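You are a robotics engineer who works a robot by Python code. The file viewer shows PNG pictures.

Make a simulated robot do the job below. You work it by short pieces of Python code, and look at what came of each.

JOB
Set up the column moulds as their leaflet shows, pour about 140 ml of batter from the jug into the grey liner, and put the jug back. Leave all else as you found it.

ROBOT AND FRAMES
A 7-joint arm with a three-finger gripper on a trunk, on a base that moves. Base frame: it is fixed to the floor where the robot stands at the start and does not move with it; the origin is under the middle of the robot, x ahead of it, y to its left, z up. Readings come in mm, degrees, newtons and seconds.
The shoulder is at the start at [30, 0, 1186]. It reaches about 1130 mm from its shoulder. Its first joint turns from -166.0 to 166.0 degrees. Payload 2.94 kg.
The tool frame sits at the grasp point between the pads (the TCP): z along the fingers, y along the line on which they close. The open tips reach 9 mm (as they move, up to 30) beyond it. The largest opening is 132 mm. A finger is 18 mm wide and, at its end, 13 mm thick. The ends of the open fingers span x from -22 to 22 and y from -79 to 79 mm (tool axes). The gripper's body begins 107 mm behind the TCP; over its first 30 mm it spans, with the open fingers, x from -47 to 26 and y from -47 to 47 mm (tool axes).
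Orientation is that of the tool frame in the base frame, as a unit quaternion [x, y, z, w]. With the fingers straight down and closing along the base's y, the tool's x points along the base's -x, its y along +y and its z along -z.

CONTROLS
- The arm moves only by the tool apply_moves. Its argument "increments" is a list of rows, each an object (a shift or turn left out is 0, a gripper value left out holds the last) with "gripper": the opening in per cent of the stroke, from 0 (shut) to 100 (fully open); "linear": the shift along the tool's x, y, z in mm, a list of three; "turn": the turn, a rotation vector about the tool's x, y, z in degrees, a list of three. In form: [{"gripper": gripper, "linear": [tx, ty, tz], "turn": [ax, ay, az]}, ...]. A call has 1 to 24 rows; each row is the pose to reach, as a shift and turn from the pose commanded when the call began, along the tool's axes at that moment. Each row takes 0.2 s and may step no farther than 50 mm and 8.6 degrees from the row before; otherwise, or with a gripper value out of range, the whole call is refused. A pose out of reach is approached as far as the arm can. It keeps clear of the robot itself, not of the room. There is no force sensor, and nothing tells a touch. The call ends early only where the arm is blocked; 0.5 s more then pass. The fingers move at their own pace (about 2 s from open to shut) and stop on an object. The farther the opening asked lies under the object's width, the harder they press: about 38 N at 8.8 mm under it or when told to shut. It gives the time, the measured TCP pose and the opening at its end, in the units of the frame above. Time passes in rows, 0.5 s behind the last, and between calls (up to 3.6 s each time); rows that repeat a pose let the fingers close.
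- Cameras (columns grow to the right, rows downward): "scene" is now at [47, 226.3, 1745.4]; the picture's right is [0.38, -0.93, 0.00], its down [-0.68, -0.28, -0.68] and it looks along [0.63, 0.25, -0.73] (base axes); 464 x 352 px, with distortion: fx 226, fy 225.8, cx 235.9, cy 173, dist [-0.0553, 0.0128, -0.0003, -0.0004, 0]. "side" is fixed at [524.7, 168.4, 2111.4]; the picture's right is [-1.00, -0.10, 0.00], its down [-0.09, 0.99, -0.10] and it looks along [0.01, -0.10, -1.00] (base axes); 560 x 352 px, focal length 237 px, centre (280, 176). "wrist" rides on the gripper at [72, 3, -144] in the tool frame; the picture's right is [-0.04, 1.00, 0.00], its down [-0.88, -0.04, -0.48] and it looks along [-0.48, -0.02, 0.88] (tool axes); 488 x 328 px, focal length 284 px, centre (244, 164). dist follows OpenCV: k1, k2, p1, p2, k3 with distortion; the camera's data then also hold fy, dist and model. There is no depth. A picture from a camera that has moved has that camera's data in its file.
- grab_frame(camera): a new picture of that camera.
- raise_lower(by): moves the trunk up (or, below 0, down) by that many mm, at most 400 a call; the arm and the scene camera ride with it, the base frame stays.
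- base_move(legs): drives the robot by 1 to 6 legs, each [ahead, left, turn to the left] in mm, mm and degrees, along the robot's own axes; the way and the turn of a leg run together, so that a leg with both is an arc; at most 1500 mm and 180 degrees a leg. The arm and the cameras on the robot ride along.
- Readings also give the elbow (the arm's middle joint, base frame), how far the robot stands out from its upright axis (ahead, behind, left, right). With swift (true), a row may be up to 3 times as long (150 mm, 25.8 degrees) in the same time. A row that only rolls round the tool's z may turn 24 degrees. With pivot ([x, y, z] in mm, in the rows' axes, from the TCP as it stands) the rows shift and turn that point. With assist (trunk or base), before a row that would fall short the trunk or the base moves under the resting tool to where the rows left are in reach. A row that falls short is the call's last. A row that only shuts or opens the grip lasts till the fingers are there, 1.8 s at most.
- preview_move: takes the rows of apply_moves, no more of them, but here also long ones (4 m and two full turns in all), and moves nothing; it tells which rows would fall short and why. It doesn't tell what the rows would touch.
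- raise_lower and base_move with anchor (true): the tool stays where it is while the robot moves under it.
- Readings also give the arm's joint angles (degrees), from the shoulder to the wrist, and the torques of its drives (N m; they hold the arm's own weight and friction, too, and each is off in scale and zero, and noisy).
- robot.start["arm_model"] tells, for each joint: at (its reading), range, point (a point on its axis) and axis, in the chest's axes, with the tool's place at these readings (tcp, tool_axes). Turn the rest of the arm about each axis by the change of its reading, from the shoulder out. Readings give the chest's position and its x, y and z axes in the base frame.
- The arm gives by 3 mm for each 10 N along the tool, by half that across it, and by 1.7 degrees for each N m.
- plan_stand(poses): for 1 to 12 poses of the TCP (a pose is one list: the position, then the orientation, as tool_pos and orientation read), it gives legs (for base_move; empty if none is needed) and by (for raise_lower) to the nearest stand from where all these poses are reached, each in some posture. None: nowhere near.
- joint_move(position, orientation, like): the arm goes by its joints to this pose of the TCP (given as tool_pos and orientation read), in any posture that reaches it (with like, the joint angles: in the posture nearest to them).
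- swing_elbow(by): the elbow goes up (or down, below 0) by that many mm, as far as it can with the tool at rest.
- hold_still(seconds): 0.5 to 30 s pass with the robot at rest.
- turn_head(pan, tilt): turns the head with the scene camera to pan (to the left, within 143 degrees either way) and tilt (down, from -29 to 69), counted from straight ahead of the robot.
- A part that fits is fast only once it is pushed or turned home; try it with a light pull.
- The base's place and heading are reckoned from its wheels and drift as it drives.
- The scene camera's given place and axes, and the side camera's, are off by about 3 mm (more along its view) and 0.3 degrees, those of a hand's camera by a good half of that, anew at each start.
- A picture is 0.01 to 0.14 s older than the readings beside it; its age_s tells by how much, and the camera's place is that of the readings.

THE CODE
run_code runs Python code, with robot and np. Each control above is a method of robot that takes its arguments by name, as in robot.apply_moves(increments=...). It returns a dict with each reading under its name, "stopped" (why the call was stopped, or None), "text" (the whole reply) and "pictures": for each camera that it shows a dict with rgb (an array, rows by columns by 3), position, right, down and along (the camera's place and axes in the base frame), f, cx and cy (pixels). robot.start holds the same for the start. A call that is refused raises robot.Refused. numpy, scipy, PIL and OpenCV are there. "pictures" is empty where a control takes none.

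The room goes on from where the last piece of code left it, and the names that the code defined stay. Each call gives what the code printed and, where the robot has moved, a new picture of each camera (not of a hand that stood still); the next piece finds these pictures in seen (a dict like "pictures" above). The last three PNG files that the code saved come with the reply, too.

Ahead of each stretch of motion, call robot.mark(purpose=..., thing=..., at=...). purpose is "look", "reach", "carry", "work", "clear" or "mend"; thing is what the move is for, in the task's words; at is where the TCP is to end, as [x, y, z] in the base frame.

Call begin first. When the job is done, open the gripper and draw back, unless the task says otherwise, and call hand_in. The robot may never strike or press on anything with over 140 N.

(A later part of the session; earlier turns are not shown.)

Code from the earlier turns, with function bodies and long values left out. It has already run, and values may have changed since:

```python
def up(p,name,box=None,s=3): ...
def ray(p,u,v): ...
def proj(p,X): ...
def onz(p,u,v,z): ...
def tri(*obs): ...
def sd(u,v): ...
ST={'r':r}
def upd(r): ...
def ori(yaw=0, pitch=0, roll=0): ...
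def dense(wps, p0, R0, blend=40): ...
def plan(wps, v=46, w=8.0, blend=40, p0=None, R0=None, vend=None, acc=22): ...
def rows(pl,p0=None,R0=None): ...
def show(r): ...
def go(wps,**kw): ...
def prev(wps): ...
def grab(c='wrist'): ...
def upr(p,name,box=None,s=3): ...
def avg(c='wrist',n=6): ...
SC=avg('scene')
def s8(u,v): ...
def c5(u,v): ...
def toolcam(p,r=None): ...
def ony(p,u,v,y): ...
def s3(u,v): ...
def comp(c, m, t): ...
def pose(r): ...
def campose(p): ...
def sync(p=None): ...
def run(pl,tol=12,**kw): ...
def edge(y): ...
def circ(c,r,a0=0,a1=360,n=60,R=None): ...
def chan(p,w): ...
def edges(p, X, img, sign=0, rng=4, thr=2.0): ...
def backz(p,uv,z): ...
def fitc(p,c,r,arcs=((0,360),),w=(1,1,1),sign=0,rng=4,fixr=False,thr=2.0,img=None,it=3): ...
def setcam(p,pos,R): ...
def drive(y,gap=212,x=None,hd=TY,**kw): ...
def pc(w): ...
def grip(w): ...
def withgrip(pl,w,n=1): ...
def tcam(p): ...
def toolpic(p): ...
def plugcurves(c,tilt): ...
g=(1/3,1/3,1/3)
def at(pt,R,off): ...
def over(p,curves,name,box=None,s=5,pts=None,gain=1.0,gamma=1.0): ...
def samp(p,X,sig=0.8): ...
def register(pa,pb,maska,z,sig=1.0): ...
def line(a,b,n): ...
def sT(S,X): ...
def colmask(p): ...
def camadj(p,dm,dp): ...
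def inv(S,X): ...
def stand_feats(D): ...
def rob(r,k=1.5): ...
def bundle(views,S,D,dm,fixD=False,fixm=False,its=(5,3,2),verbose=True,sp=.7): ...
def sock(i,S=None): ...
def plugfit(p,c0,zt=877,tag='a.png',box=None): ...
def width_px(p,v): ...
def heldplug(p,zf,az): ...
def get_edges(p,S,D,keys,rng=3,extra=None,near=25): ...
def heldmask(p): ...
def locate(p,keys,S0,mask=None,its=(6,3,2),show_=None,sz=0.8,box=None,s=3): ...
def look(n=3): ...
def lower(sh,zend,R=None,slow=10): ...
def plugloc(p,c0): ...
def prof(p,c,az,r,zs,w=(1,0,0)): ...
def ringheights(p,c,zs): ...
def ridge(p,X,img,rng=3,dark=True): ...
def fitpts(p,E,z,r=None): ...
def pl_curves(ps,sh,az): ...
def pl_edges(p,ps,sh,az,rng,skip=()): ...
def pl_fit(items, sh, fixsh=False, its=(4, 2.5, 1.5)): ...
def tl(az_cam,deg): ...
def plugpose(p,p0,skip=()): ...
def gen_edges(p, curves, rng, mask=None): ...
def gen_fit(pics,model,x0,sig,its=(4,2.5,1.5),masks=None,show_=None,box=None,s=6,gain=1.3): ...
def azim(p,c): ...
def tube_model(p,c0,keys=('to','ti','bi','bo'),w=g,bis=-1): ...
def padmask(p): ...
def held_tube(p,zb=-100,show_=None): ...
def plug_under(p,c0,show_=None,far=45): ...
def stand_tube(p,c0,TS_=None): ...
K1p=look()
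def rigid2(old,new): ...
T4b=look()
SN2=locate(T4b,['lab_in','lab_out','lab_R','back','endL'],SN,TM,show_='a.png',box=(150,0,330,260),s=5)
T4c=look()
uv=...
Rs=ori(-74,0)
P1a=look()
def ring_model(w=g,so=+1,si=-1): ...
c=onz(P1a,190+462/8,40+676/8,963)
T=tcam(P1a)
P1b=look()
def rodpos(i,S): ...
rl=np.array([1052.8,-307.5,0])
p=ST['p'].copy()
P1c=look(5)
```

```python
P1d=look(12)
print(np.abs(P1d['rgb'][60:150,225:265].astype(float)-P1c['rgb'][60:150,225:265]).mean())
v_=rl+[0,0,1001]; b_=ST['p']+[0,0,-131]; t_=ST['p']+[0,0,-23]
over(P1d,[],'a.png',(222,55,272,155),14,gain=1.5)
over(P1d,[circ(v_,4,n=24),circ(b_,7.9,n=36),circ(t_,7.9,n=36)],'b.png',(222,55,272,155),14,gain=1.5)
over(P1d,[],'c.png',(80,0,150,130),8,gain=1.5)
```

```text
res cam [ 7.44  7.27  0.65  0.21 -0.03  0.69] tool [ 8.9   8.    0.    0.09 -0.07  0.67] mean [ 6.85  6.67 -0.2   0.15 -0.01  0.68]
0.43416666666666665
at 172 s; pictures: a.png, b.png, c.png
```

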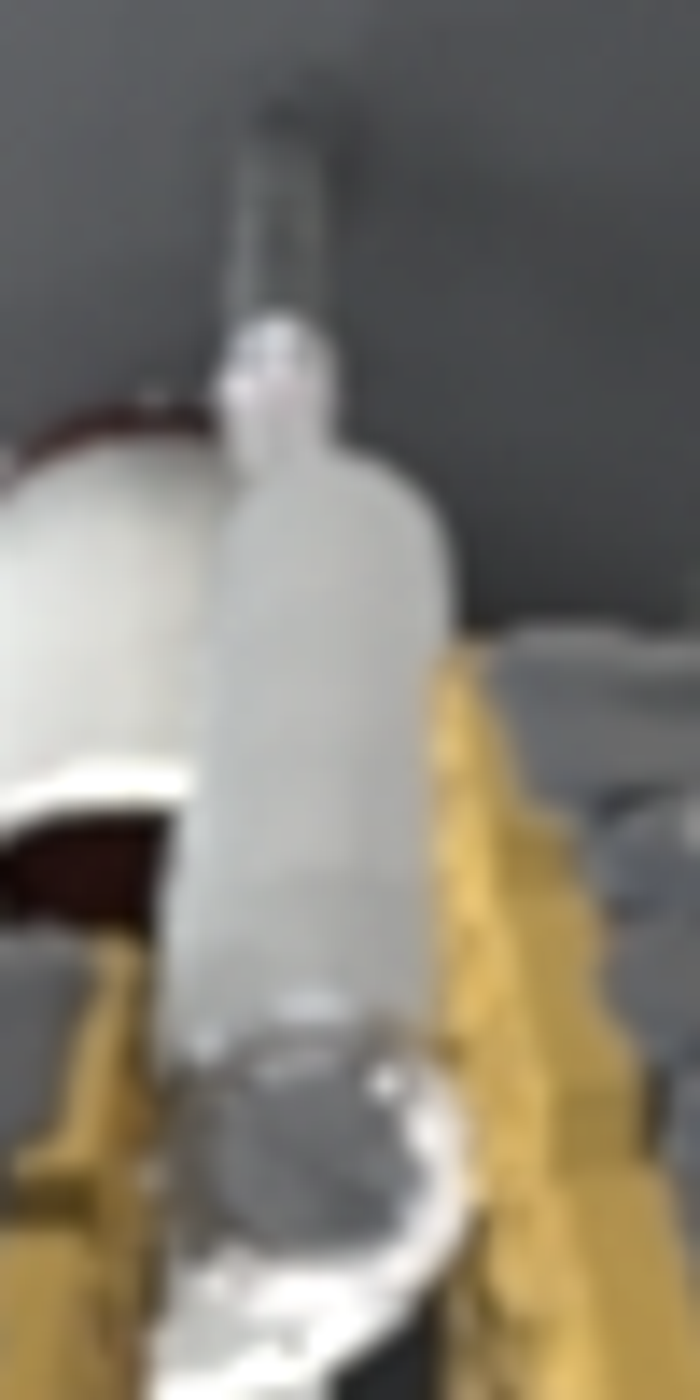

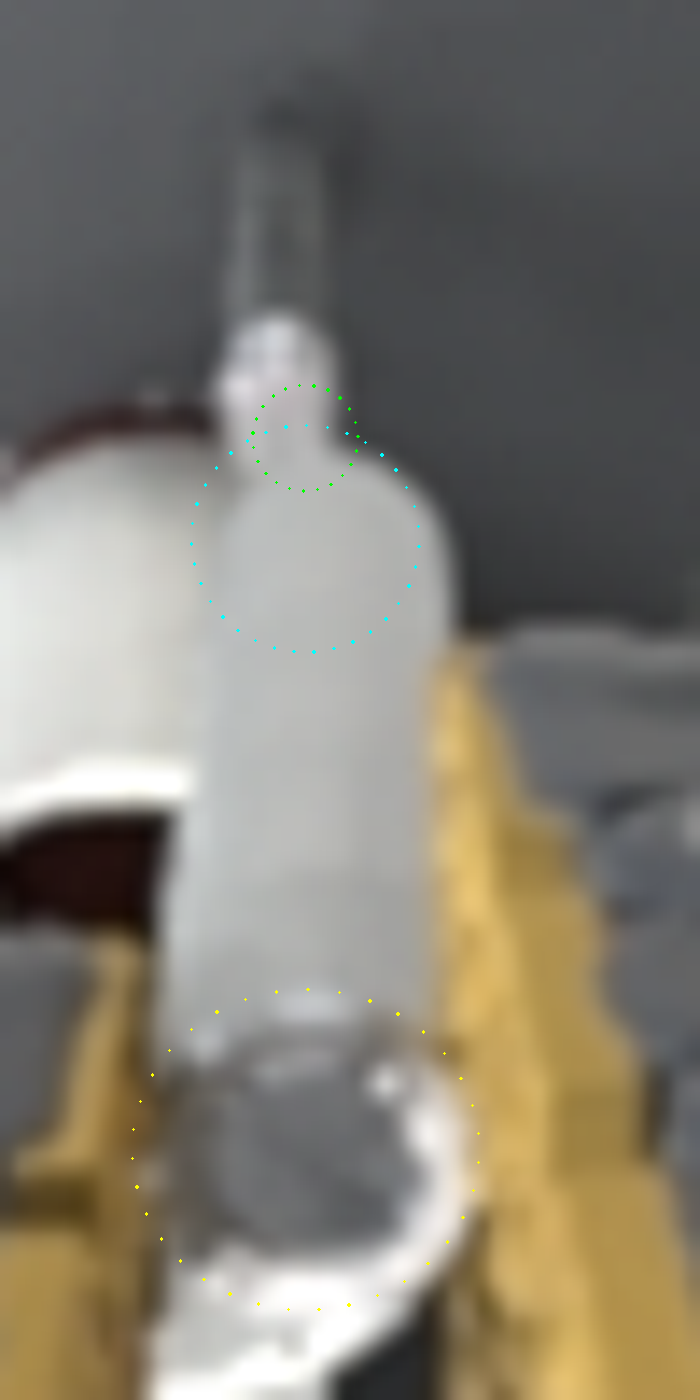

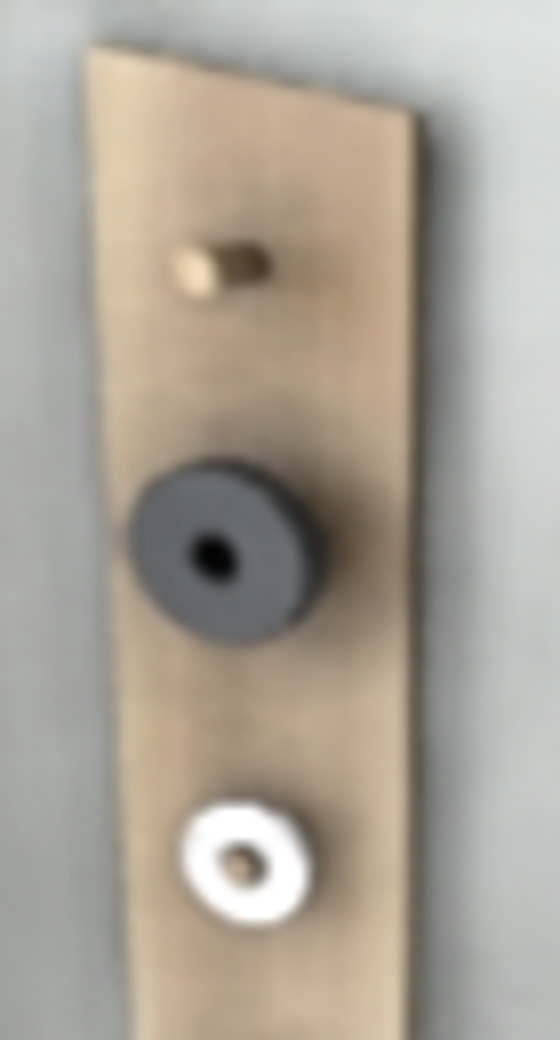

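```python
SM=np.zeros((328,488),np.uint8); SM[78:,190:310]=1; SM[78:135,190:212]=0
S8=locate(P1d,['lab_in','lab_out','lab_L','endL','back'],SN2,SM)
print('rod by model',sT(S8,np.array([0,170,0.])))
def px(u,v): return 222+u/14,55+v/14
rt=onz(P1d,*px(278,437),1001-0.3); print('rod top',rt)
sb=onz(P1d,*px(339,562),ST['p'][2]-132); print('spacer bottom',sb)
sh=(rt-sb); sh[2]=0; print(sh)
p=ST['p'].copy()
run([(p+sh*.4+[0,0,-5],Rs,None),(p+sh*.8+[0,0,-13],Rs,None),(p+sh+[0,0,-20],Rs,None),(p+sh+[0,0,-24],Rs,None)])
P1e=look(10)
over(P1e,[circ(rt,4,n=24),circ(rt+[0,0,-25],4,n=24),circ(sb+sh+[0,0,-24],7.9,n=36)],'a.png',(222,55,272,155),14,gain=1.5)
```

```text
stand [1056.76 -476.88  868.04   -0.14    0.5     2.11] {'lab_in': 26, 'lab_out': 26, 'lab_L': 8, 'back': 1, 'endL': 20} rms 0.28
rod by model [1050.5  -307.    867.63]
rod top [1050.77 -307.95 1000.7 ]
spacer bottom [1055.5  -308.68 1030.  ]
[-4.73  0.73  0.  ]
t 173.5 pos [1055.1, -299.7, 1136.3] q [0.597, 0.802, 0.002, 0.001] w 14.1 J [-9.3, 40.2, 17.9, 57.1, 0.1, 64.2, 86.3] T [-3.01, -37.88, -26.7, -15.37, -0.04, 0.33, 0.01] elbow [663.4, -393.4, 1551.9] base [285.6, -473.6, 3.5] trunk [-360.0, 180.0]  
res cam [ 7.54  7.35 -0.54  0.22 -0.06  0.68] tool [ 7.03  7.07 -1.7   0.11 -0.23  0.67] mean [ 7.11  6.92 -0.43  0.14 -0.03  0.66]
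at 174 s; pictures: scene, wrist, side, a.png
```

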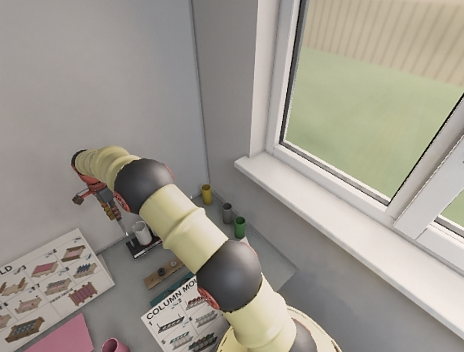

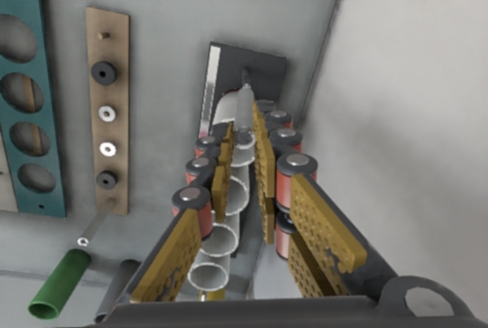

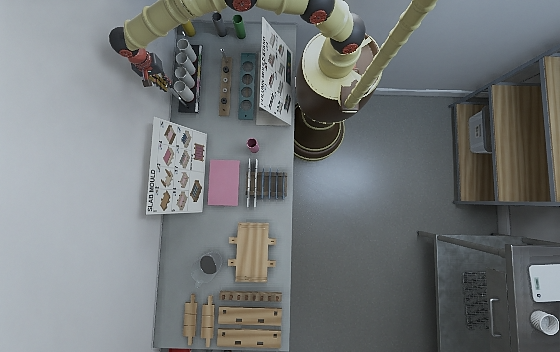

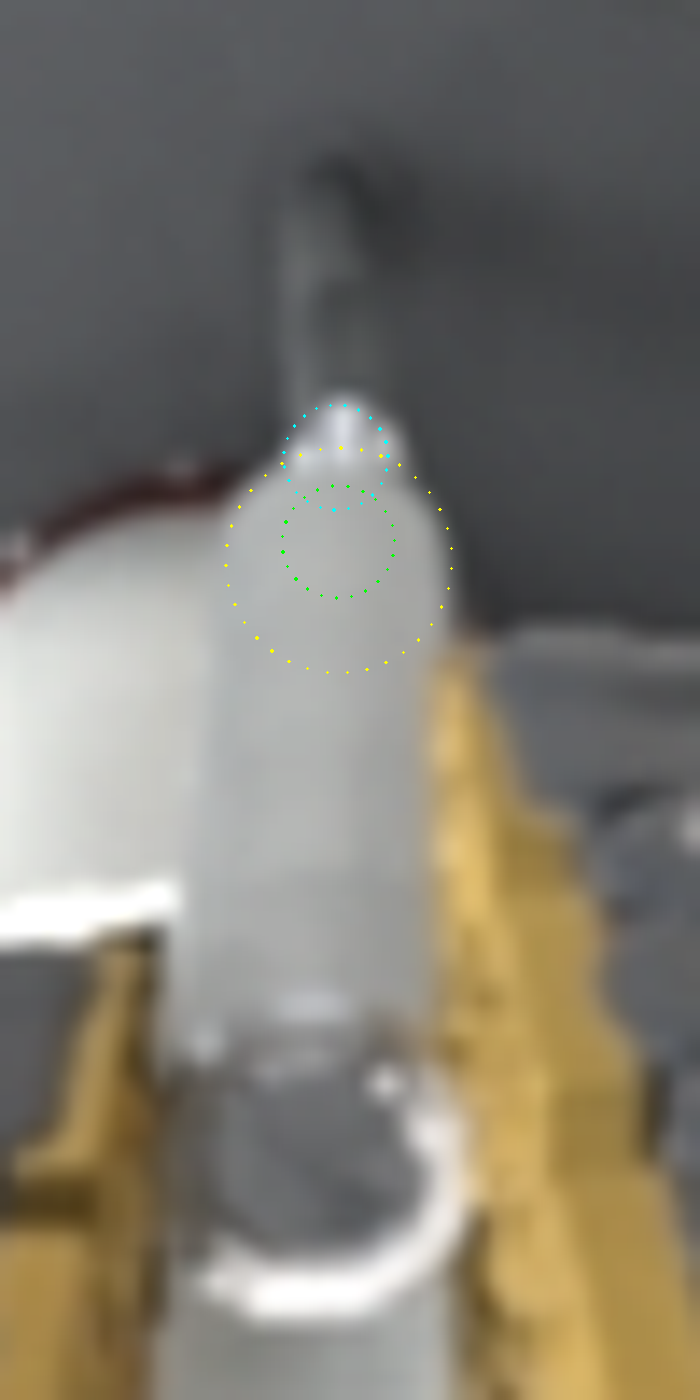

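```python
p=ST['p'].copy(); sh=np.array([0.3,0.9,0])
run([(p+sh+[0,0,-dz],Rs,None) for dz in (1.5,3.5,5.5,7.5,10,13)])
P1f=look(6)
over(P1f,[circ(rt,4,n=24),circ(rt+[0,0,-25],4,n=24),circ(sb+ST['p']-P1d['tp'],7.9,n=36)],'a.png',(222,55,272,155),14,gain=1.5)
```

```text
t 175.6 pos [1055.2, -299.2, 1124.5] q [0.596, 0.803, 0.003, 0.0] w 14.1 J [-9.3, 40.4, 18.6, 57.5, 0.3, 62.9, 86.2] T [-3.03, -38.08, -25.68, -14.13, 0.23, 0.69, 0.02] elbow [666.6, -391.1, 1547.9] base [285.6, -473.6, 3.5] trunk [-360.0, 180.0]  
res cam [ 6.3   7.12 -1.45  0.4  -0.1   0.74] tool [ 6.83  6.67 -0.5   0.27 -0.21  0.83] mean [ 7.02  6.76 -0.29  0.19 -0.04  0.68]
at 176 s; pictures: scene, wrist, side, a.png
```

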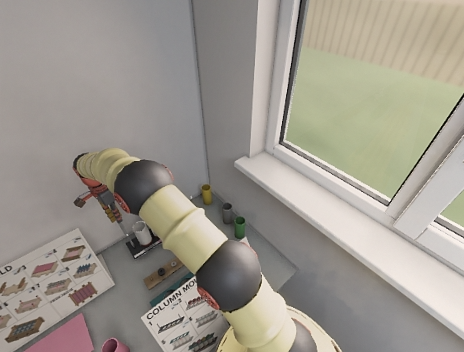

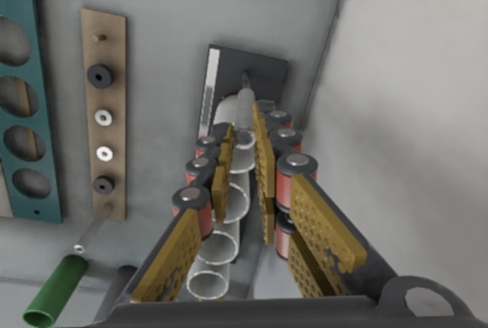

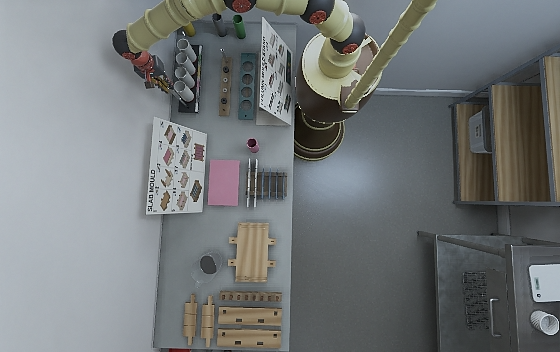

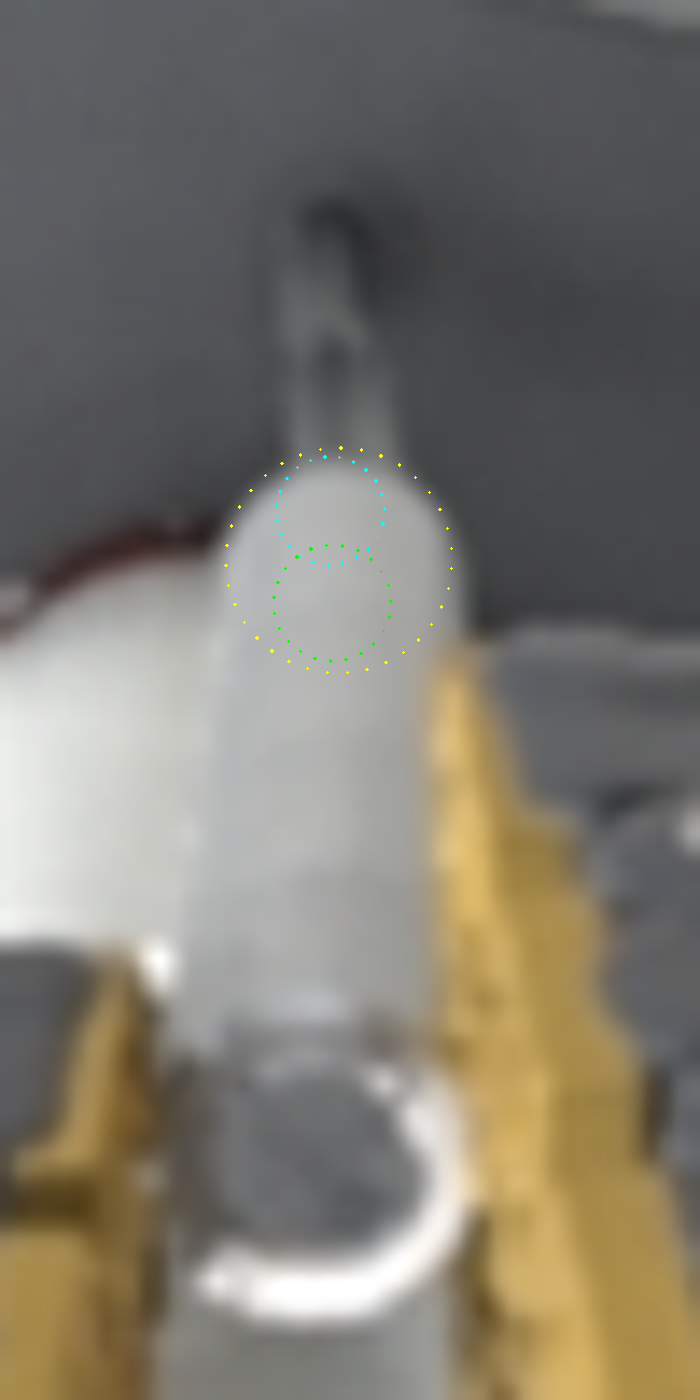

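```python
p=ST['p'].copy(); print(p)
tgt=np.array([1051.0,-307.4,0])
go([((p[0]+1.2,p[1]-0.7,1112),Rs),((tgt[0],tgt[1],1090),Rs),((tgt[0],tgt[1],1003),Rs)],blend=5,v=26,acc=8)
P1g=look(6); print('true z',P1g['tp'][2]+P1g['res'][2])
over(P1g,[circ([tgt[0],tgt[1],869],7.9,n=36)],'a.png',(190,40,300,200),7,gain=1.5)
```

```text
[1048.37 -305.87 1125.  ]
t 177.5 pos [1058.0, -299.8, 1004.0] q [0.597, 0.802, 0.0, -0.002] w 14.1 J [-9.2, 48.0, 21.8, 55.7, 0.3, 54.2, 86.1] T [-3.41, -39.53, -24.21, -12.68, 0.48, 0.64, 0.06] elbow [696.1, -382.4, 1485.4] base [285.6, -473.6, 3.5] trunk [-360.0, 180.0]  
res cam [6.5  7.02 1.83 0.24 0.28 0.63] tool [7.   7.6  1.   0.14 0.18 0.67] mean [ 7.22  6.78  0.03  0.18 -0.01  0.68]
true z 1004.4163449469837
at 177 s; pictures: scene, wrist, side, a.png
```

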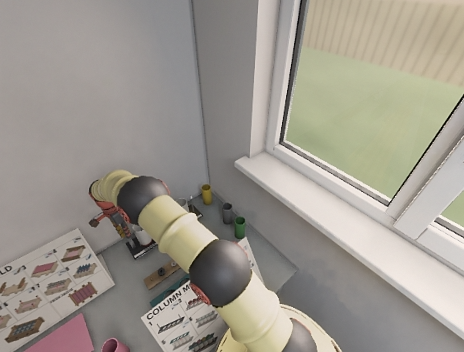

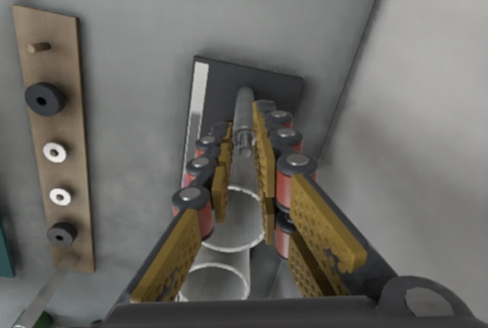

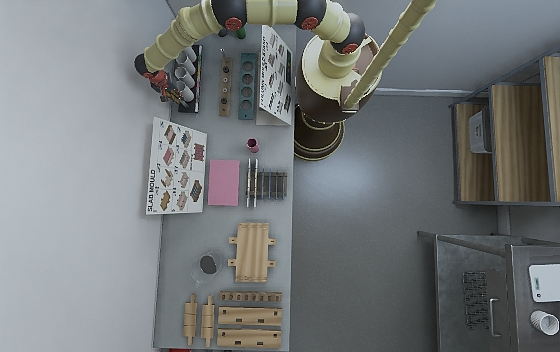

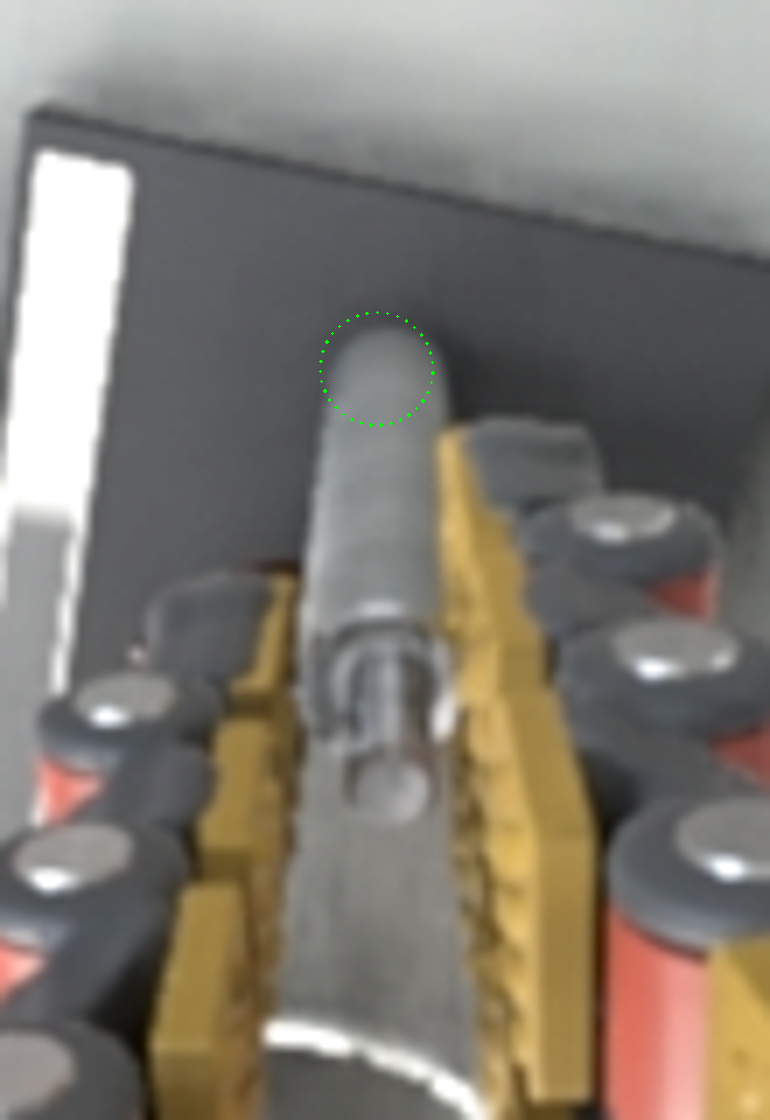

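```python
robot.mark(purpose="clear", thing="left spacer", at=[1051,-307,1050])
p=ST['p'].copy()
run([(p+[0,0,1.5],Rs,pc(34))])
robot.mark(purpose="reach", thing="right spacer", at=[870,-586,957])
Rt=ori(-101,0)
go([((p[0],p[1],1065),Rs,pc(34)),((940,-440,1060),ori(-88,0),pc(40)),((870,-584,1045),Rt,pc(40)),((870,-586,1002),Rt,pc(40))],blend=25,acc=16)
P2a=look(); 
def bright_centroid(p,box,thr=0.75):
    a=p['rgb'][box[1]:box[3],box[0]:box[2]].astype(float).mean(2); mk=a>a.min()+thr*(a.max()-a.min()); v,u=np.nonzero(mk); return box[0]+(u.min()+u.max()+1)/2,box[1]+(v.min()+v.max()+1)/2
uv=bright_centroid(P2a,(220,95,270,155)); c=onz(P2a,*uv,961.5-P2a['res'][2]); print(uv,c)
xs=gen_fit([P2a],ring_model(),[*c,7.83,4.7],[5,5,2,.05,.05],its=(3,2,1.5),show_='a.png',box=(190,40,300,170),s=8)
```

```text
t 178.6 pos [1058.0, -300.4, 1004.6] q [0.597, 0.802, -0.001, -0.002] w 34.0 J [-9.2, 47.9, 21.8, 55.7, 0.3, 54.4, 86.1] T [-3.13, -38.46, -25.67, -13.68, 0.1, 0.39, -0.03] elbow [696.1, -382.4, 1485.4] base [285.6, -473.6, 3.5] trunk [-360.0, 180.0]  
t 182.1 pos [880.9, -580.7, 997.9] q [0.768, 0.641, 0.0, -0.001] w 40.0 J [14.8, 21.9, 36.6, 86.5, 0.4, 34.7, 89.0] T [-2.52, -30.18, -21.75, -10.16, 0.13, 0.32, -0.06] elbow [609.3, -531.3, 1585.4] base [285.6, -473.6, 3.5] trunk [-360.0, 180.0]  
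!! off by 12.794920867281641 time_s: 182.1
tool_pos: [880.9, -580.7, 997.9]
orientation: [0.768, 0.641, 0.0, -0.001]
gripper_width: 40.0
joint angles: [14.8, 21.9, 36.6, 86.5, 0.4, 34.7, 89.0]
joint torques: [-2.52, -30.18, -21.75, -10.16, 0.13, 0.32, -0.06]
elbow: [609.3, -531.3, 1585.4]
joints allow a turn about the tool's z of: [80.0, -260.0]
trunk travel left (down, up): [-360.0, 180.0]
robot x, y, heading: [285.6, -473.6, 3.5]
stands out: [645.0, 270.0, 270.0, 270.0]
chest position: [294.5, -475.5, 1294.7]
chest axes: [[0.9978, 0.0666, -0.0051], [-0.0666, 0.9978, 0.0002], [0.0051, 0.0001, 1.0]]
head pan, tilt: [-41.9, 42.0]
Traceback (most recent call last):
  File "code87", line 7, in <module>
    go([((p[0],p[1],1065),Rs,pc(34)),((940,-440,1060),ori(-88,0),pc(40)),((870,-584,1045),Rt,pc(40)),((870,-586,1002),Rt,pc(40))],blend=25,acc=16)
    ~~^^^^^^^^^^^^^^^^^^^^^^^^^^^^^^^^^^^^^^^^^^^^^^^^^^^^^^^^^^^^^^^^^^^^^^^^^^^^^^^^^^^^^^^^^^^^^^^^^^^^^^^^^^^^^^^^^^^^^^^^^^^^^^^^^^^^^^^^^^^^
  File "code4", line 60, in go
    def go(wps,**kw): return run(plan(wps,**kw))
                             ~~~^^^^^^^^^^^^^^^^
  File "code13", line 19, in run
    print('!! off by',e,r['text']); upd(r); raise RuntimeError('move fell short')
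                                            ^^^^^^^^^^^^^^^^^^^^^^^^^^^^^^^^^^^^^
RuntimeError: move fell short
at 182 s; pictures: scene, wrist, side
```

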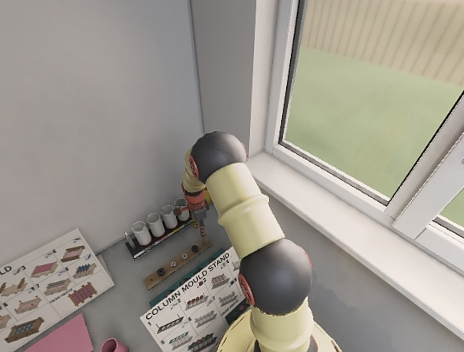

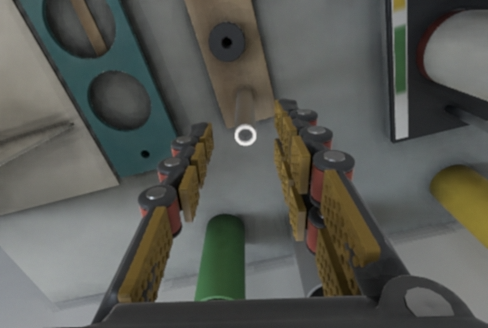

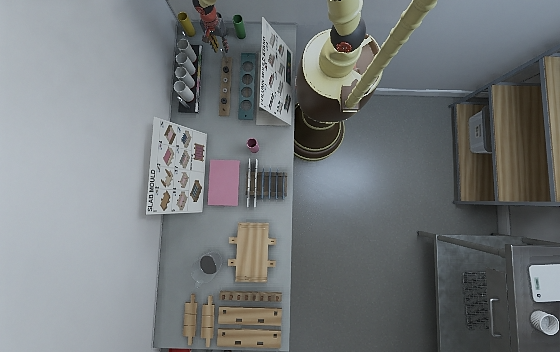

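```python
print(ST['p'], ST['r']['tool_pos'] if 'tool_pos' in ST['r'] else ST['r'].keys())
ST['p']=np.array([870,-586,1002.]); ST['R']=Rt
```

```text
[ 880.9 -580.7  997.9] [880.9, -580.7, 997.9]
at 182 s; pictures: none, as the robot has not moved
```

```python
P2a=look(4)
up(P2a,'a.png',s=2)
print(P2a['res'])
```

```text
res cam [11.43  5.36 -3.49  0.23 -0.04  0.72] tool [10.9   5.3  -4.1   0.09  0.07  0.7 ] mean [ 7.65  6.56 -0.84  0.14 -0.05  0.7 ]
[11.17  5.33 -3.79  0.16  0.02  0.71]
at 182 s; pictures: a.png
```

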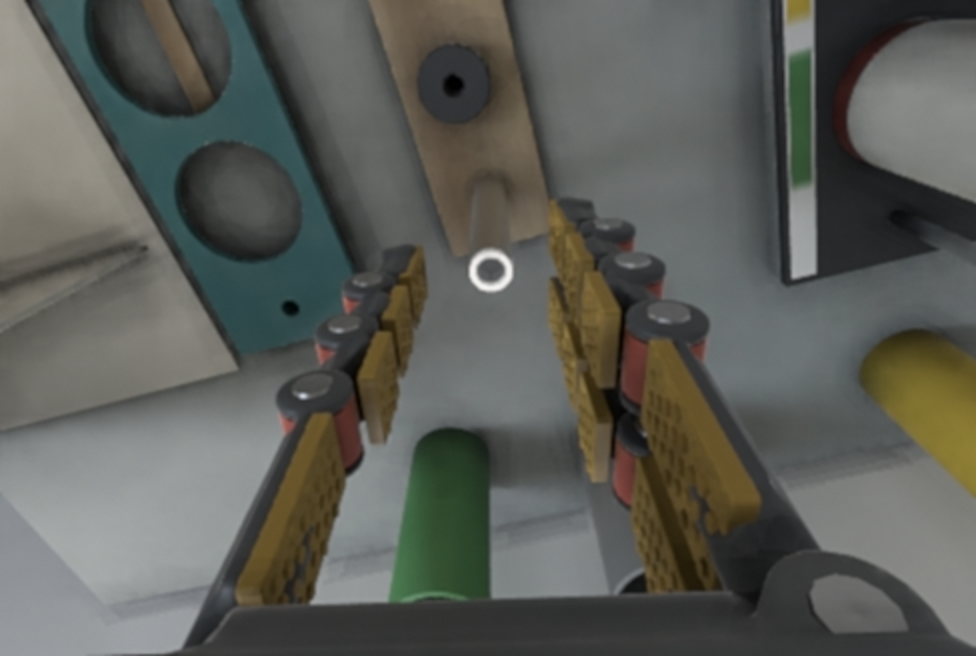

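```python
run.__defaults__=(22,)
zt=961.5-P2a['res'][2]
c0=onz(P2a,245,135,zt); print(c0)
x=gen_fit([P2a],ring_model(),[c0[0],c0[1],zt,7.83,4.7],[5,5,0.3,0.3,0.3],its=(3,2,1.5),show_='a.png',box=(215,80,285,160),s=10,gain=1.0)
x2=gen_fit([P2a],ring_model(),[c0[0],c0[1],zt,7.83,4.7],[5,5,10,0.01,0.01],its=(3,2,1.5))
print('tool frame',Rt.inv().apply(x[:3]-ST['p']))
```

```text
[ 869.83 -590.16  965.29]
fit [ 870.01 -590.63  965.29    7.64    4.75] sd [0.1  0.16 0.3  0.09 0.11] [{'o': 36, 'i': 24}] rms 0.26
fit [ 869.7  -591.93  962.01    7.83    4.7 ] sd [0.22 0.85 2.04 0.01 0.01] [{'o': 36, 'i': 24}] rms 0.35
tool frame [-4.55  0.89 36.71]
at 182 s; pictures: a.png
```

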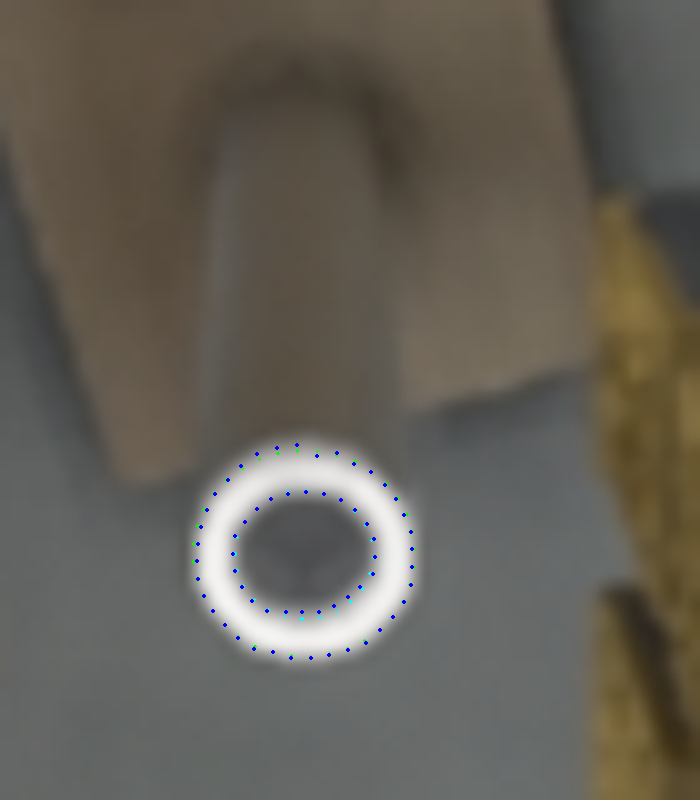

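```python
SP=np.array([870.0,-590.7,965.0])
tg=at([SP[0],SP[1],960.5],Rt,[0,0.9,0]); print(tg)
robot.mark(purpose='reach',thing='right spacer sleeve',at=[float(v) for v in tg])
go([(np.r_[tg[:2],985],Rt,pc(32)),(tg,Rt,pc(32))],v=25,blend=10,acc=12)
P2b=look(4)
zt=961.5-P2b['res'][2]
x=gen_fit([P2b],ring_model(),[SP[0],SP[1],zt,7.7,4.75],[5,5,1,0.1,0.1],its=(4,2,1.5),show_='a.png',box=(170,70,330,230),s=5,gain=1.0)
print('tool frame',Rt.inv().apply(x[:3]-ST['p']))
```

```text
[ 869.12 -590.53  960.5 ]
t 183.2 pos [879.3, -583.1, 958.3] q [0.768, 0.641, 0.0, -0.001] w 32.0 J [15.2, 25.3, 38.1, 85.1, 0.4, 31.3, 88.5] T [-3.28, -30.34, -20.9, -10.34, -0.07, 0.08, 0.07] elbow [625.7, -533.7, 1563.2] base [285.6, -473.6, 3.5] trunk [-360.0, 180.0]  
res cam [10.63  6.05 -1.92  0.26 -0.05  0.7 ] tool [10.18  7.43 -2.2   0.09  0.07  0.7 ] mean [ 8.23  6.78 -0.96  0.18 -0.03  0.7 ]
fit [ 871.35 -591.68  963.52    7.6     4.89] sd [0.12 0.46 0.89 0.07 0.07] [{'o': 34, 'i': 24}] rms 0.23
tool frame [-0.71  2.41 -3.02]
at 183 s; pictures: scene, wrist, side, a.png
```

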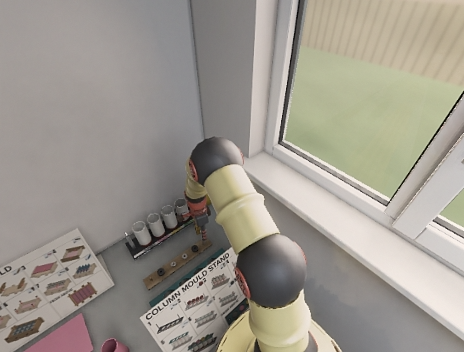

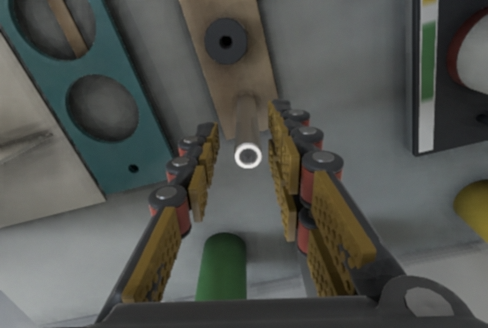

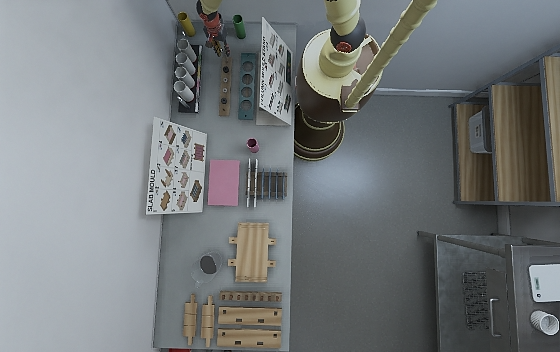

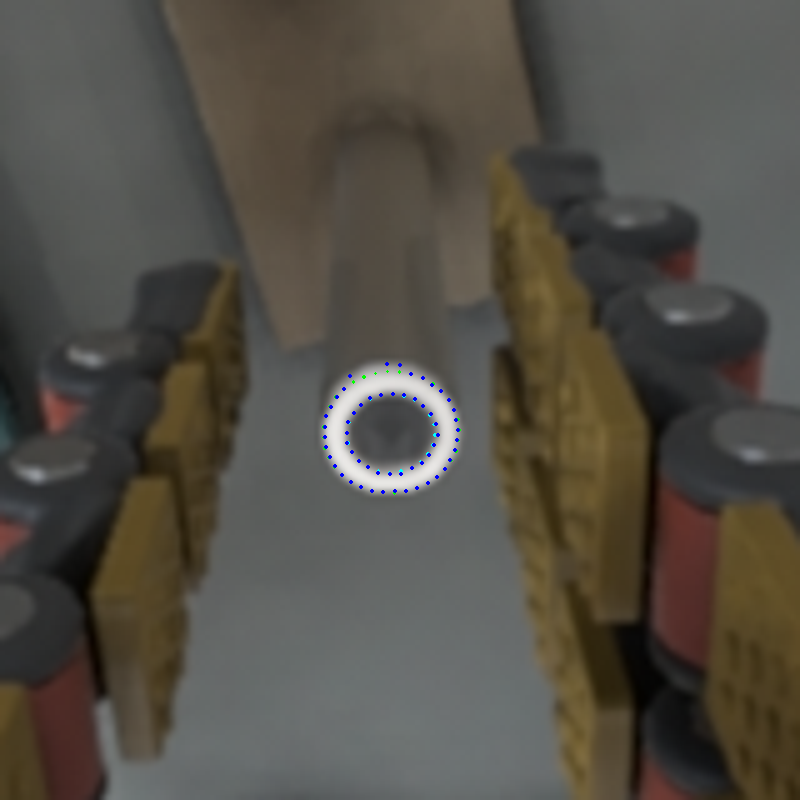

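```python
tg=ST['p']+Rt.apply([-0.7,1.5,0])
run([(tg,Rt,pc(24)),(tg,Rt,pc(6))])
P2c=look(4)
x=gen_fit([P2c],ring_model(),[x[0],x[1],x[2],7.65,4.8],[5,5,1,0.1,0.1],its=(4,2,1.5),show_='a.png',box=(170,70,330,230),s=5,gain=1.0)
print('tool frame',Rt.inv().apply(x[:3]-ST['p']))
```

```text
t 184.7 pos [880.0, -586.1, 958.8] q [0.768, 0.641, 0.0, -0.002] w 15.1 J [15.3, 25.7, 37.9, 84.7, 0.4, 31.6, 88.4] T [-3.57, -30.22, -21.75, -10.06, 0.08, 0.27, 0.02] elbow [629.6, -535.3, 1558.3] base [285.6, -473.6, 3.5] trunk [-360.0, 180.0]  
res cam [10.21  5.28 -1.68  0.35  0.14  0.63] tool [ 9.54  5.4  -1.7   0.18  0.15  0.7 ] mean [ 8.55  6.76 -0.95  0.2   0.    0.69]
fit [ 870.9  -590.89  963.8     7.62    4.93] sd [0.13 0.44 0.89 0.07 0.07] [{'o': 34, 'i': 24}] rms 0.2
tool frame [ 0.68  0.32 -3.3 ]
at 185 s; pictures: scene, wrist, side, a.png
```

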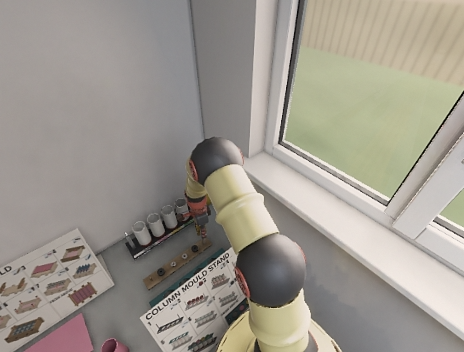

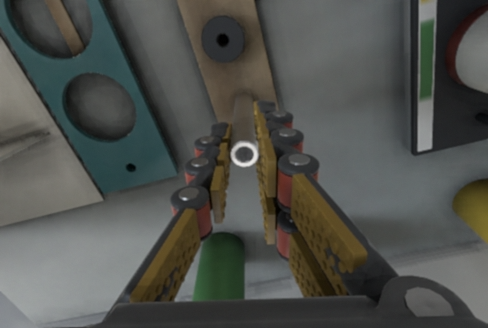

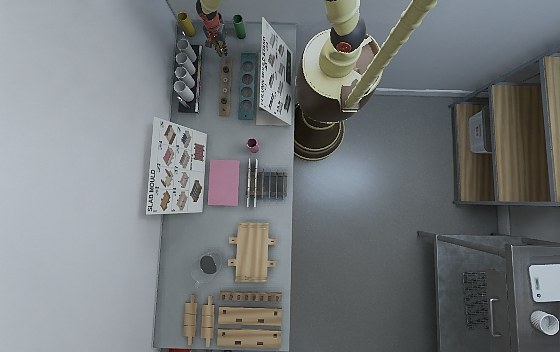

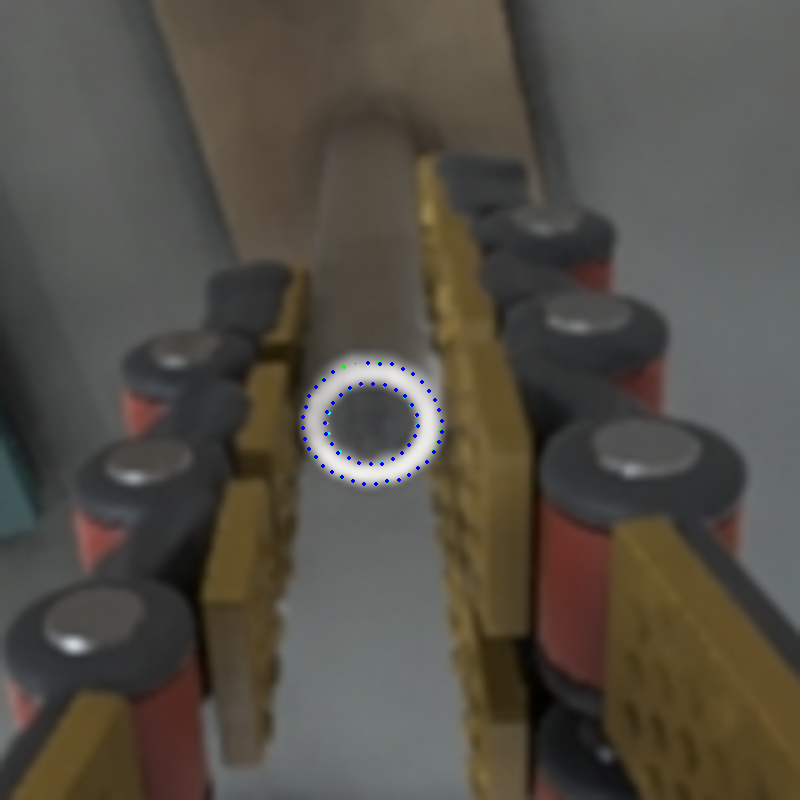

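```python
p0=ST['p'].copy()
robot.mark(purpose='carry',thing='right spacer sleeve',at=[1063.,-647.,1140.])
run([(p0+[0,0,z],Rt,None) for z in (3,8,15,24,35,50,65)])
P2d=look(4)
x=gen_fit([P2d],ring_model(),[x[0],x[1],x[2]+65,7.65,4.8],[5,5,5,0.05,0.05],its=(4,2,1.5),show_='a.png',box=(170,70,330,230),s=5,gain=1.0)
print('tool frame',Rt.inv().apply(x[:3]-ST['p']))
```

```text
t 186.6 pos [882.4, -587.2, 1024.7] q [0.768, 0.641, -0.001, -0.002] w 15.1 J [15.5, 20.1, 35.4, 87.0, 0.3, 37.4, 88.3] T [-2.68, -28.9, -22.47, -11.46, 0.14, 0.29, -0.05] elbow [598.3, -532.1, 1598.3] base [285.6, -473.6, 3.5] trunk [-360.0, 180.0]  
res cam [11.9   4.32 -2.07  0.17  0.13  0.68] tool [11.94  4.3  -0.8   0.1   0.23  0.7 ] mean [ 9.02  6.35 -1.17  0.2   0.03  0.7 ]
fit [ 870.91 -590.61 1029.35    7.62    4.84] sd [0.18 0.68 1.39 0.05 0.05] [{'o': 36, 'i': 24}] rms 0.28
tool frame [ 0.96  0.27 -3.85]
at 187 s; pictures: scene, wrist, side, a.png
```

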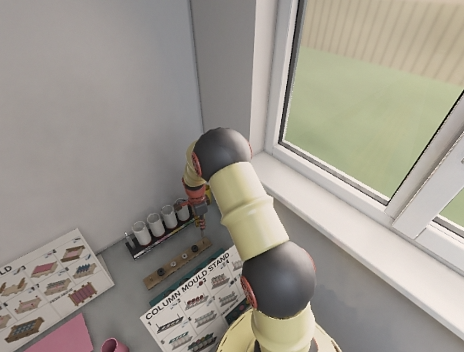

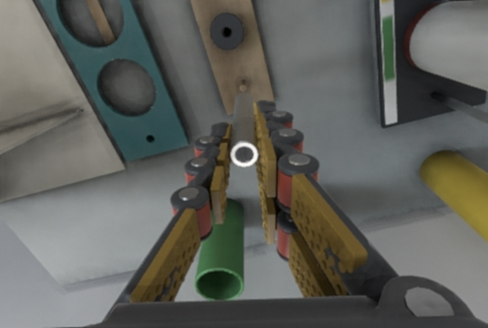

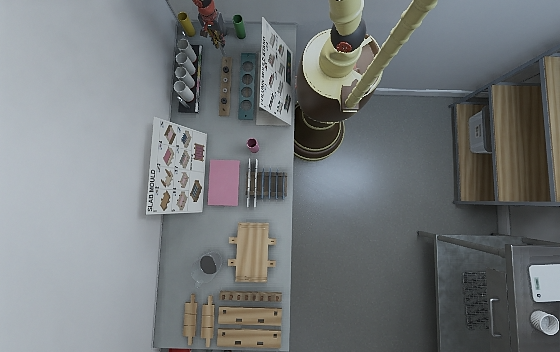

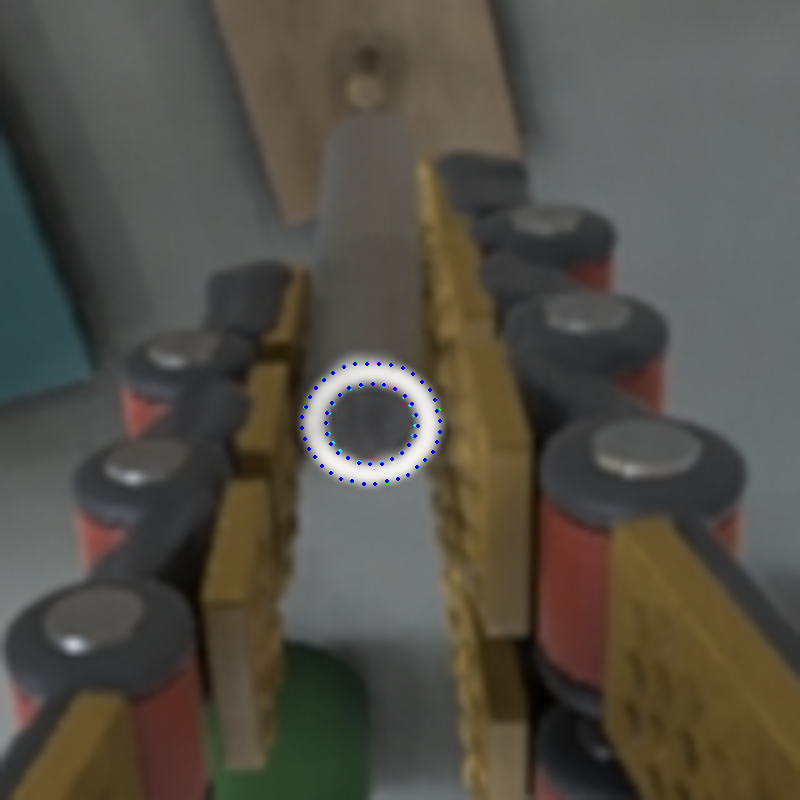

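```python
Pd=look(8)
Q=tcam(Pd)
def sil(p,a,b,r,n=20,t0=0,t1=1):
    a=np.array(a,float);b=np.array(b,float);d=(b-a)/np.linalg.norm(b-a); c=np.array(p['position'])-a; c=c-d*(c@d); D=np.linalg.norm(c); e1=c/D; e2=np.cross(d,e1); ca=r/D; sa=np.sqrt(1-ca*ca)
    t=np.linspace(t0,t1,n)[:,None]
    return [a+(b-a)*t+r*(ca*e1+s*sa*e2) for s in (1,-1)]
top=np.array([0.9,0.3,-3.5]); bot=np.array([0.9,0.3,105])
over(Q,sil(Q,top,bot,8)+[circ(bot,8),circ(top,8)],'a.png',(215,70,275,170),10,gain=1.8)
up(Pd,'b.png',(340,0,488,164),6)
```

```text
res cam [11.9   4.32 -2.07  0.17  0.13  0.68] tool [11.94  4.3  -0.8   0.1   0.23  0.7 ] mean [ 9.49  5.93 -1.39  0.19  0.06  0.7 ]
at 187 s; pictures: a.png, b.png
```

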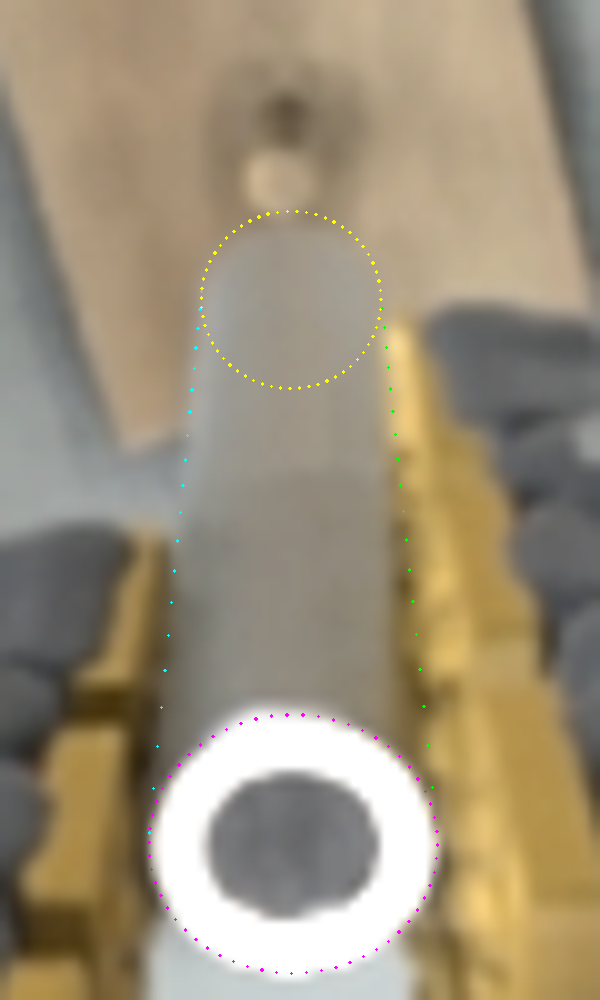

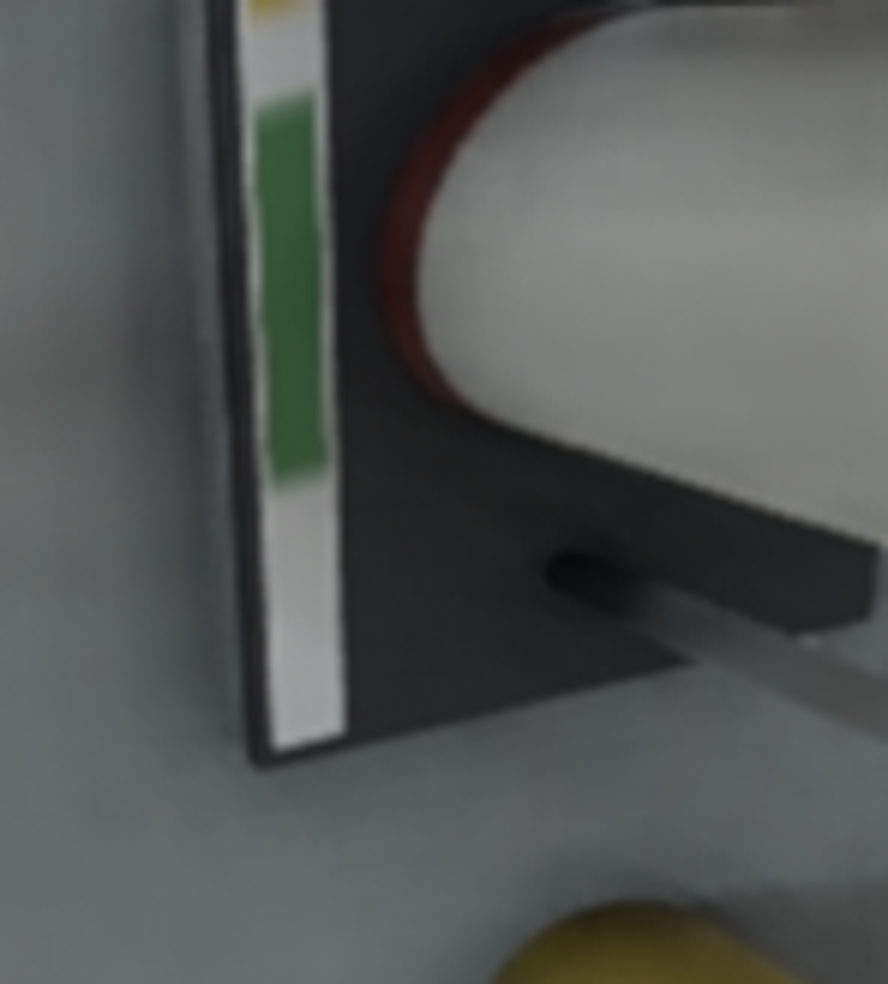

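```python
rp=rodpos(-1,S8); print(rp)
rp=np.array([1063,-647.])
hov=at([rp[0],rp[1],1045],Rt,[0,0.3,105]); print(hov)
go([(np.array([900,-600,1120.]),Rt),(np.array([1010,-635,1150.]),Rt),(hov,Rt)],blend=50)
P2e=look(8)
up(P2e,'a.png',(170,30,330,190),6)
```

```text
[1063.05 -647.77  868.46]
[1062.71 -646.94 1150.  ]
t 189.0 pos [1075.8, -640.7, 1148.6] q [0.768, 0.64, 0.0, -0.002] w 15.1 J [16.5, 43.8, 15.5, 52.3, 0.3, 68.2, 87.5] T [-2.92, -38.2, -26.61, -14.93, 0.16, 0.14, -0.1] elbow [678.5, -554.6, 1533.7] base [285.6, -473.6, 3.5] trunk [-360.0, 180.0]  
res cam [13.55  4.98 -1.41  0.23  0.21  0.75] tool [13.09  6.24 -1.4   0.18  0.15  0.61] mean [10.24  5.73 -1.42  0.2   0.1   0.7 ]
at 189 s; pictures: scene, wrist, side, a.png
```

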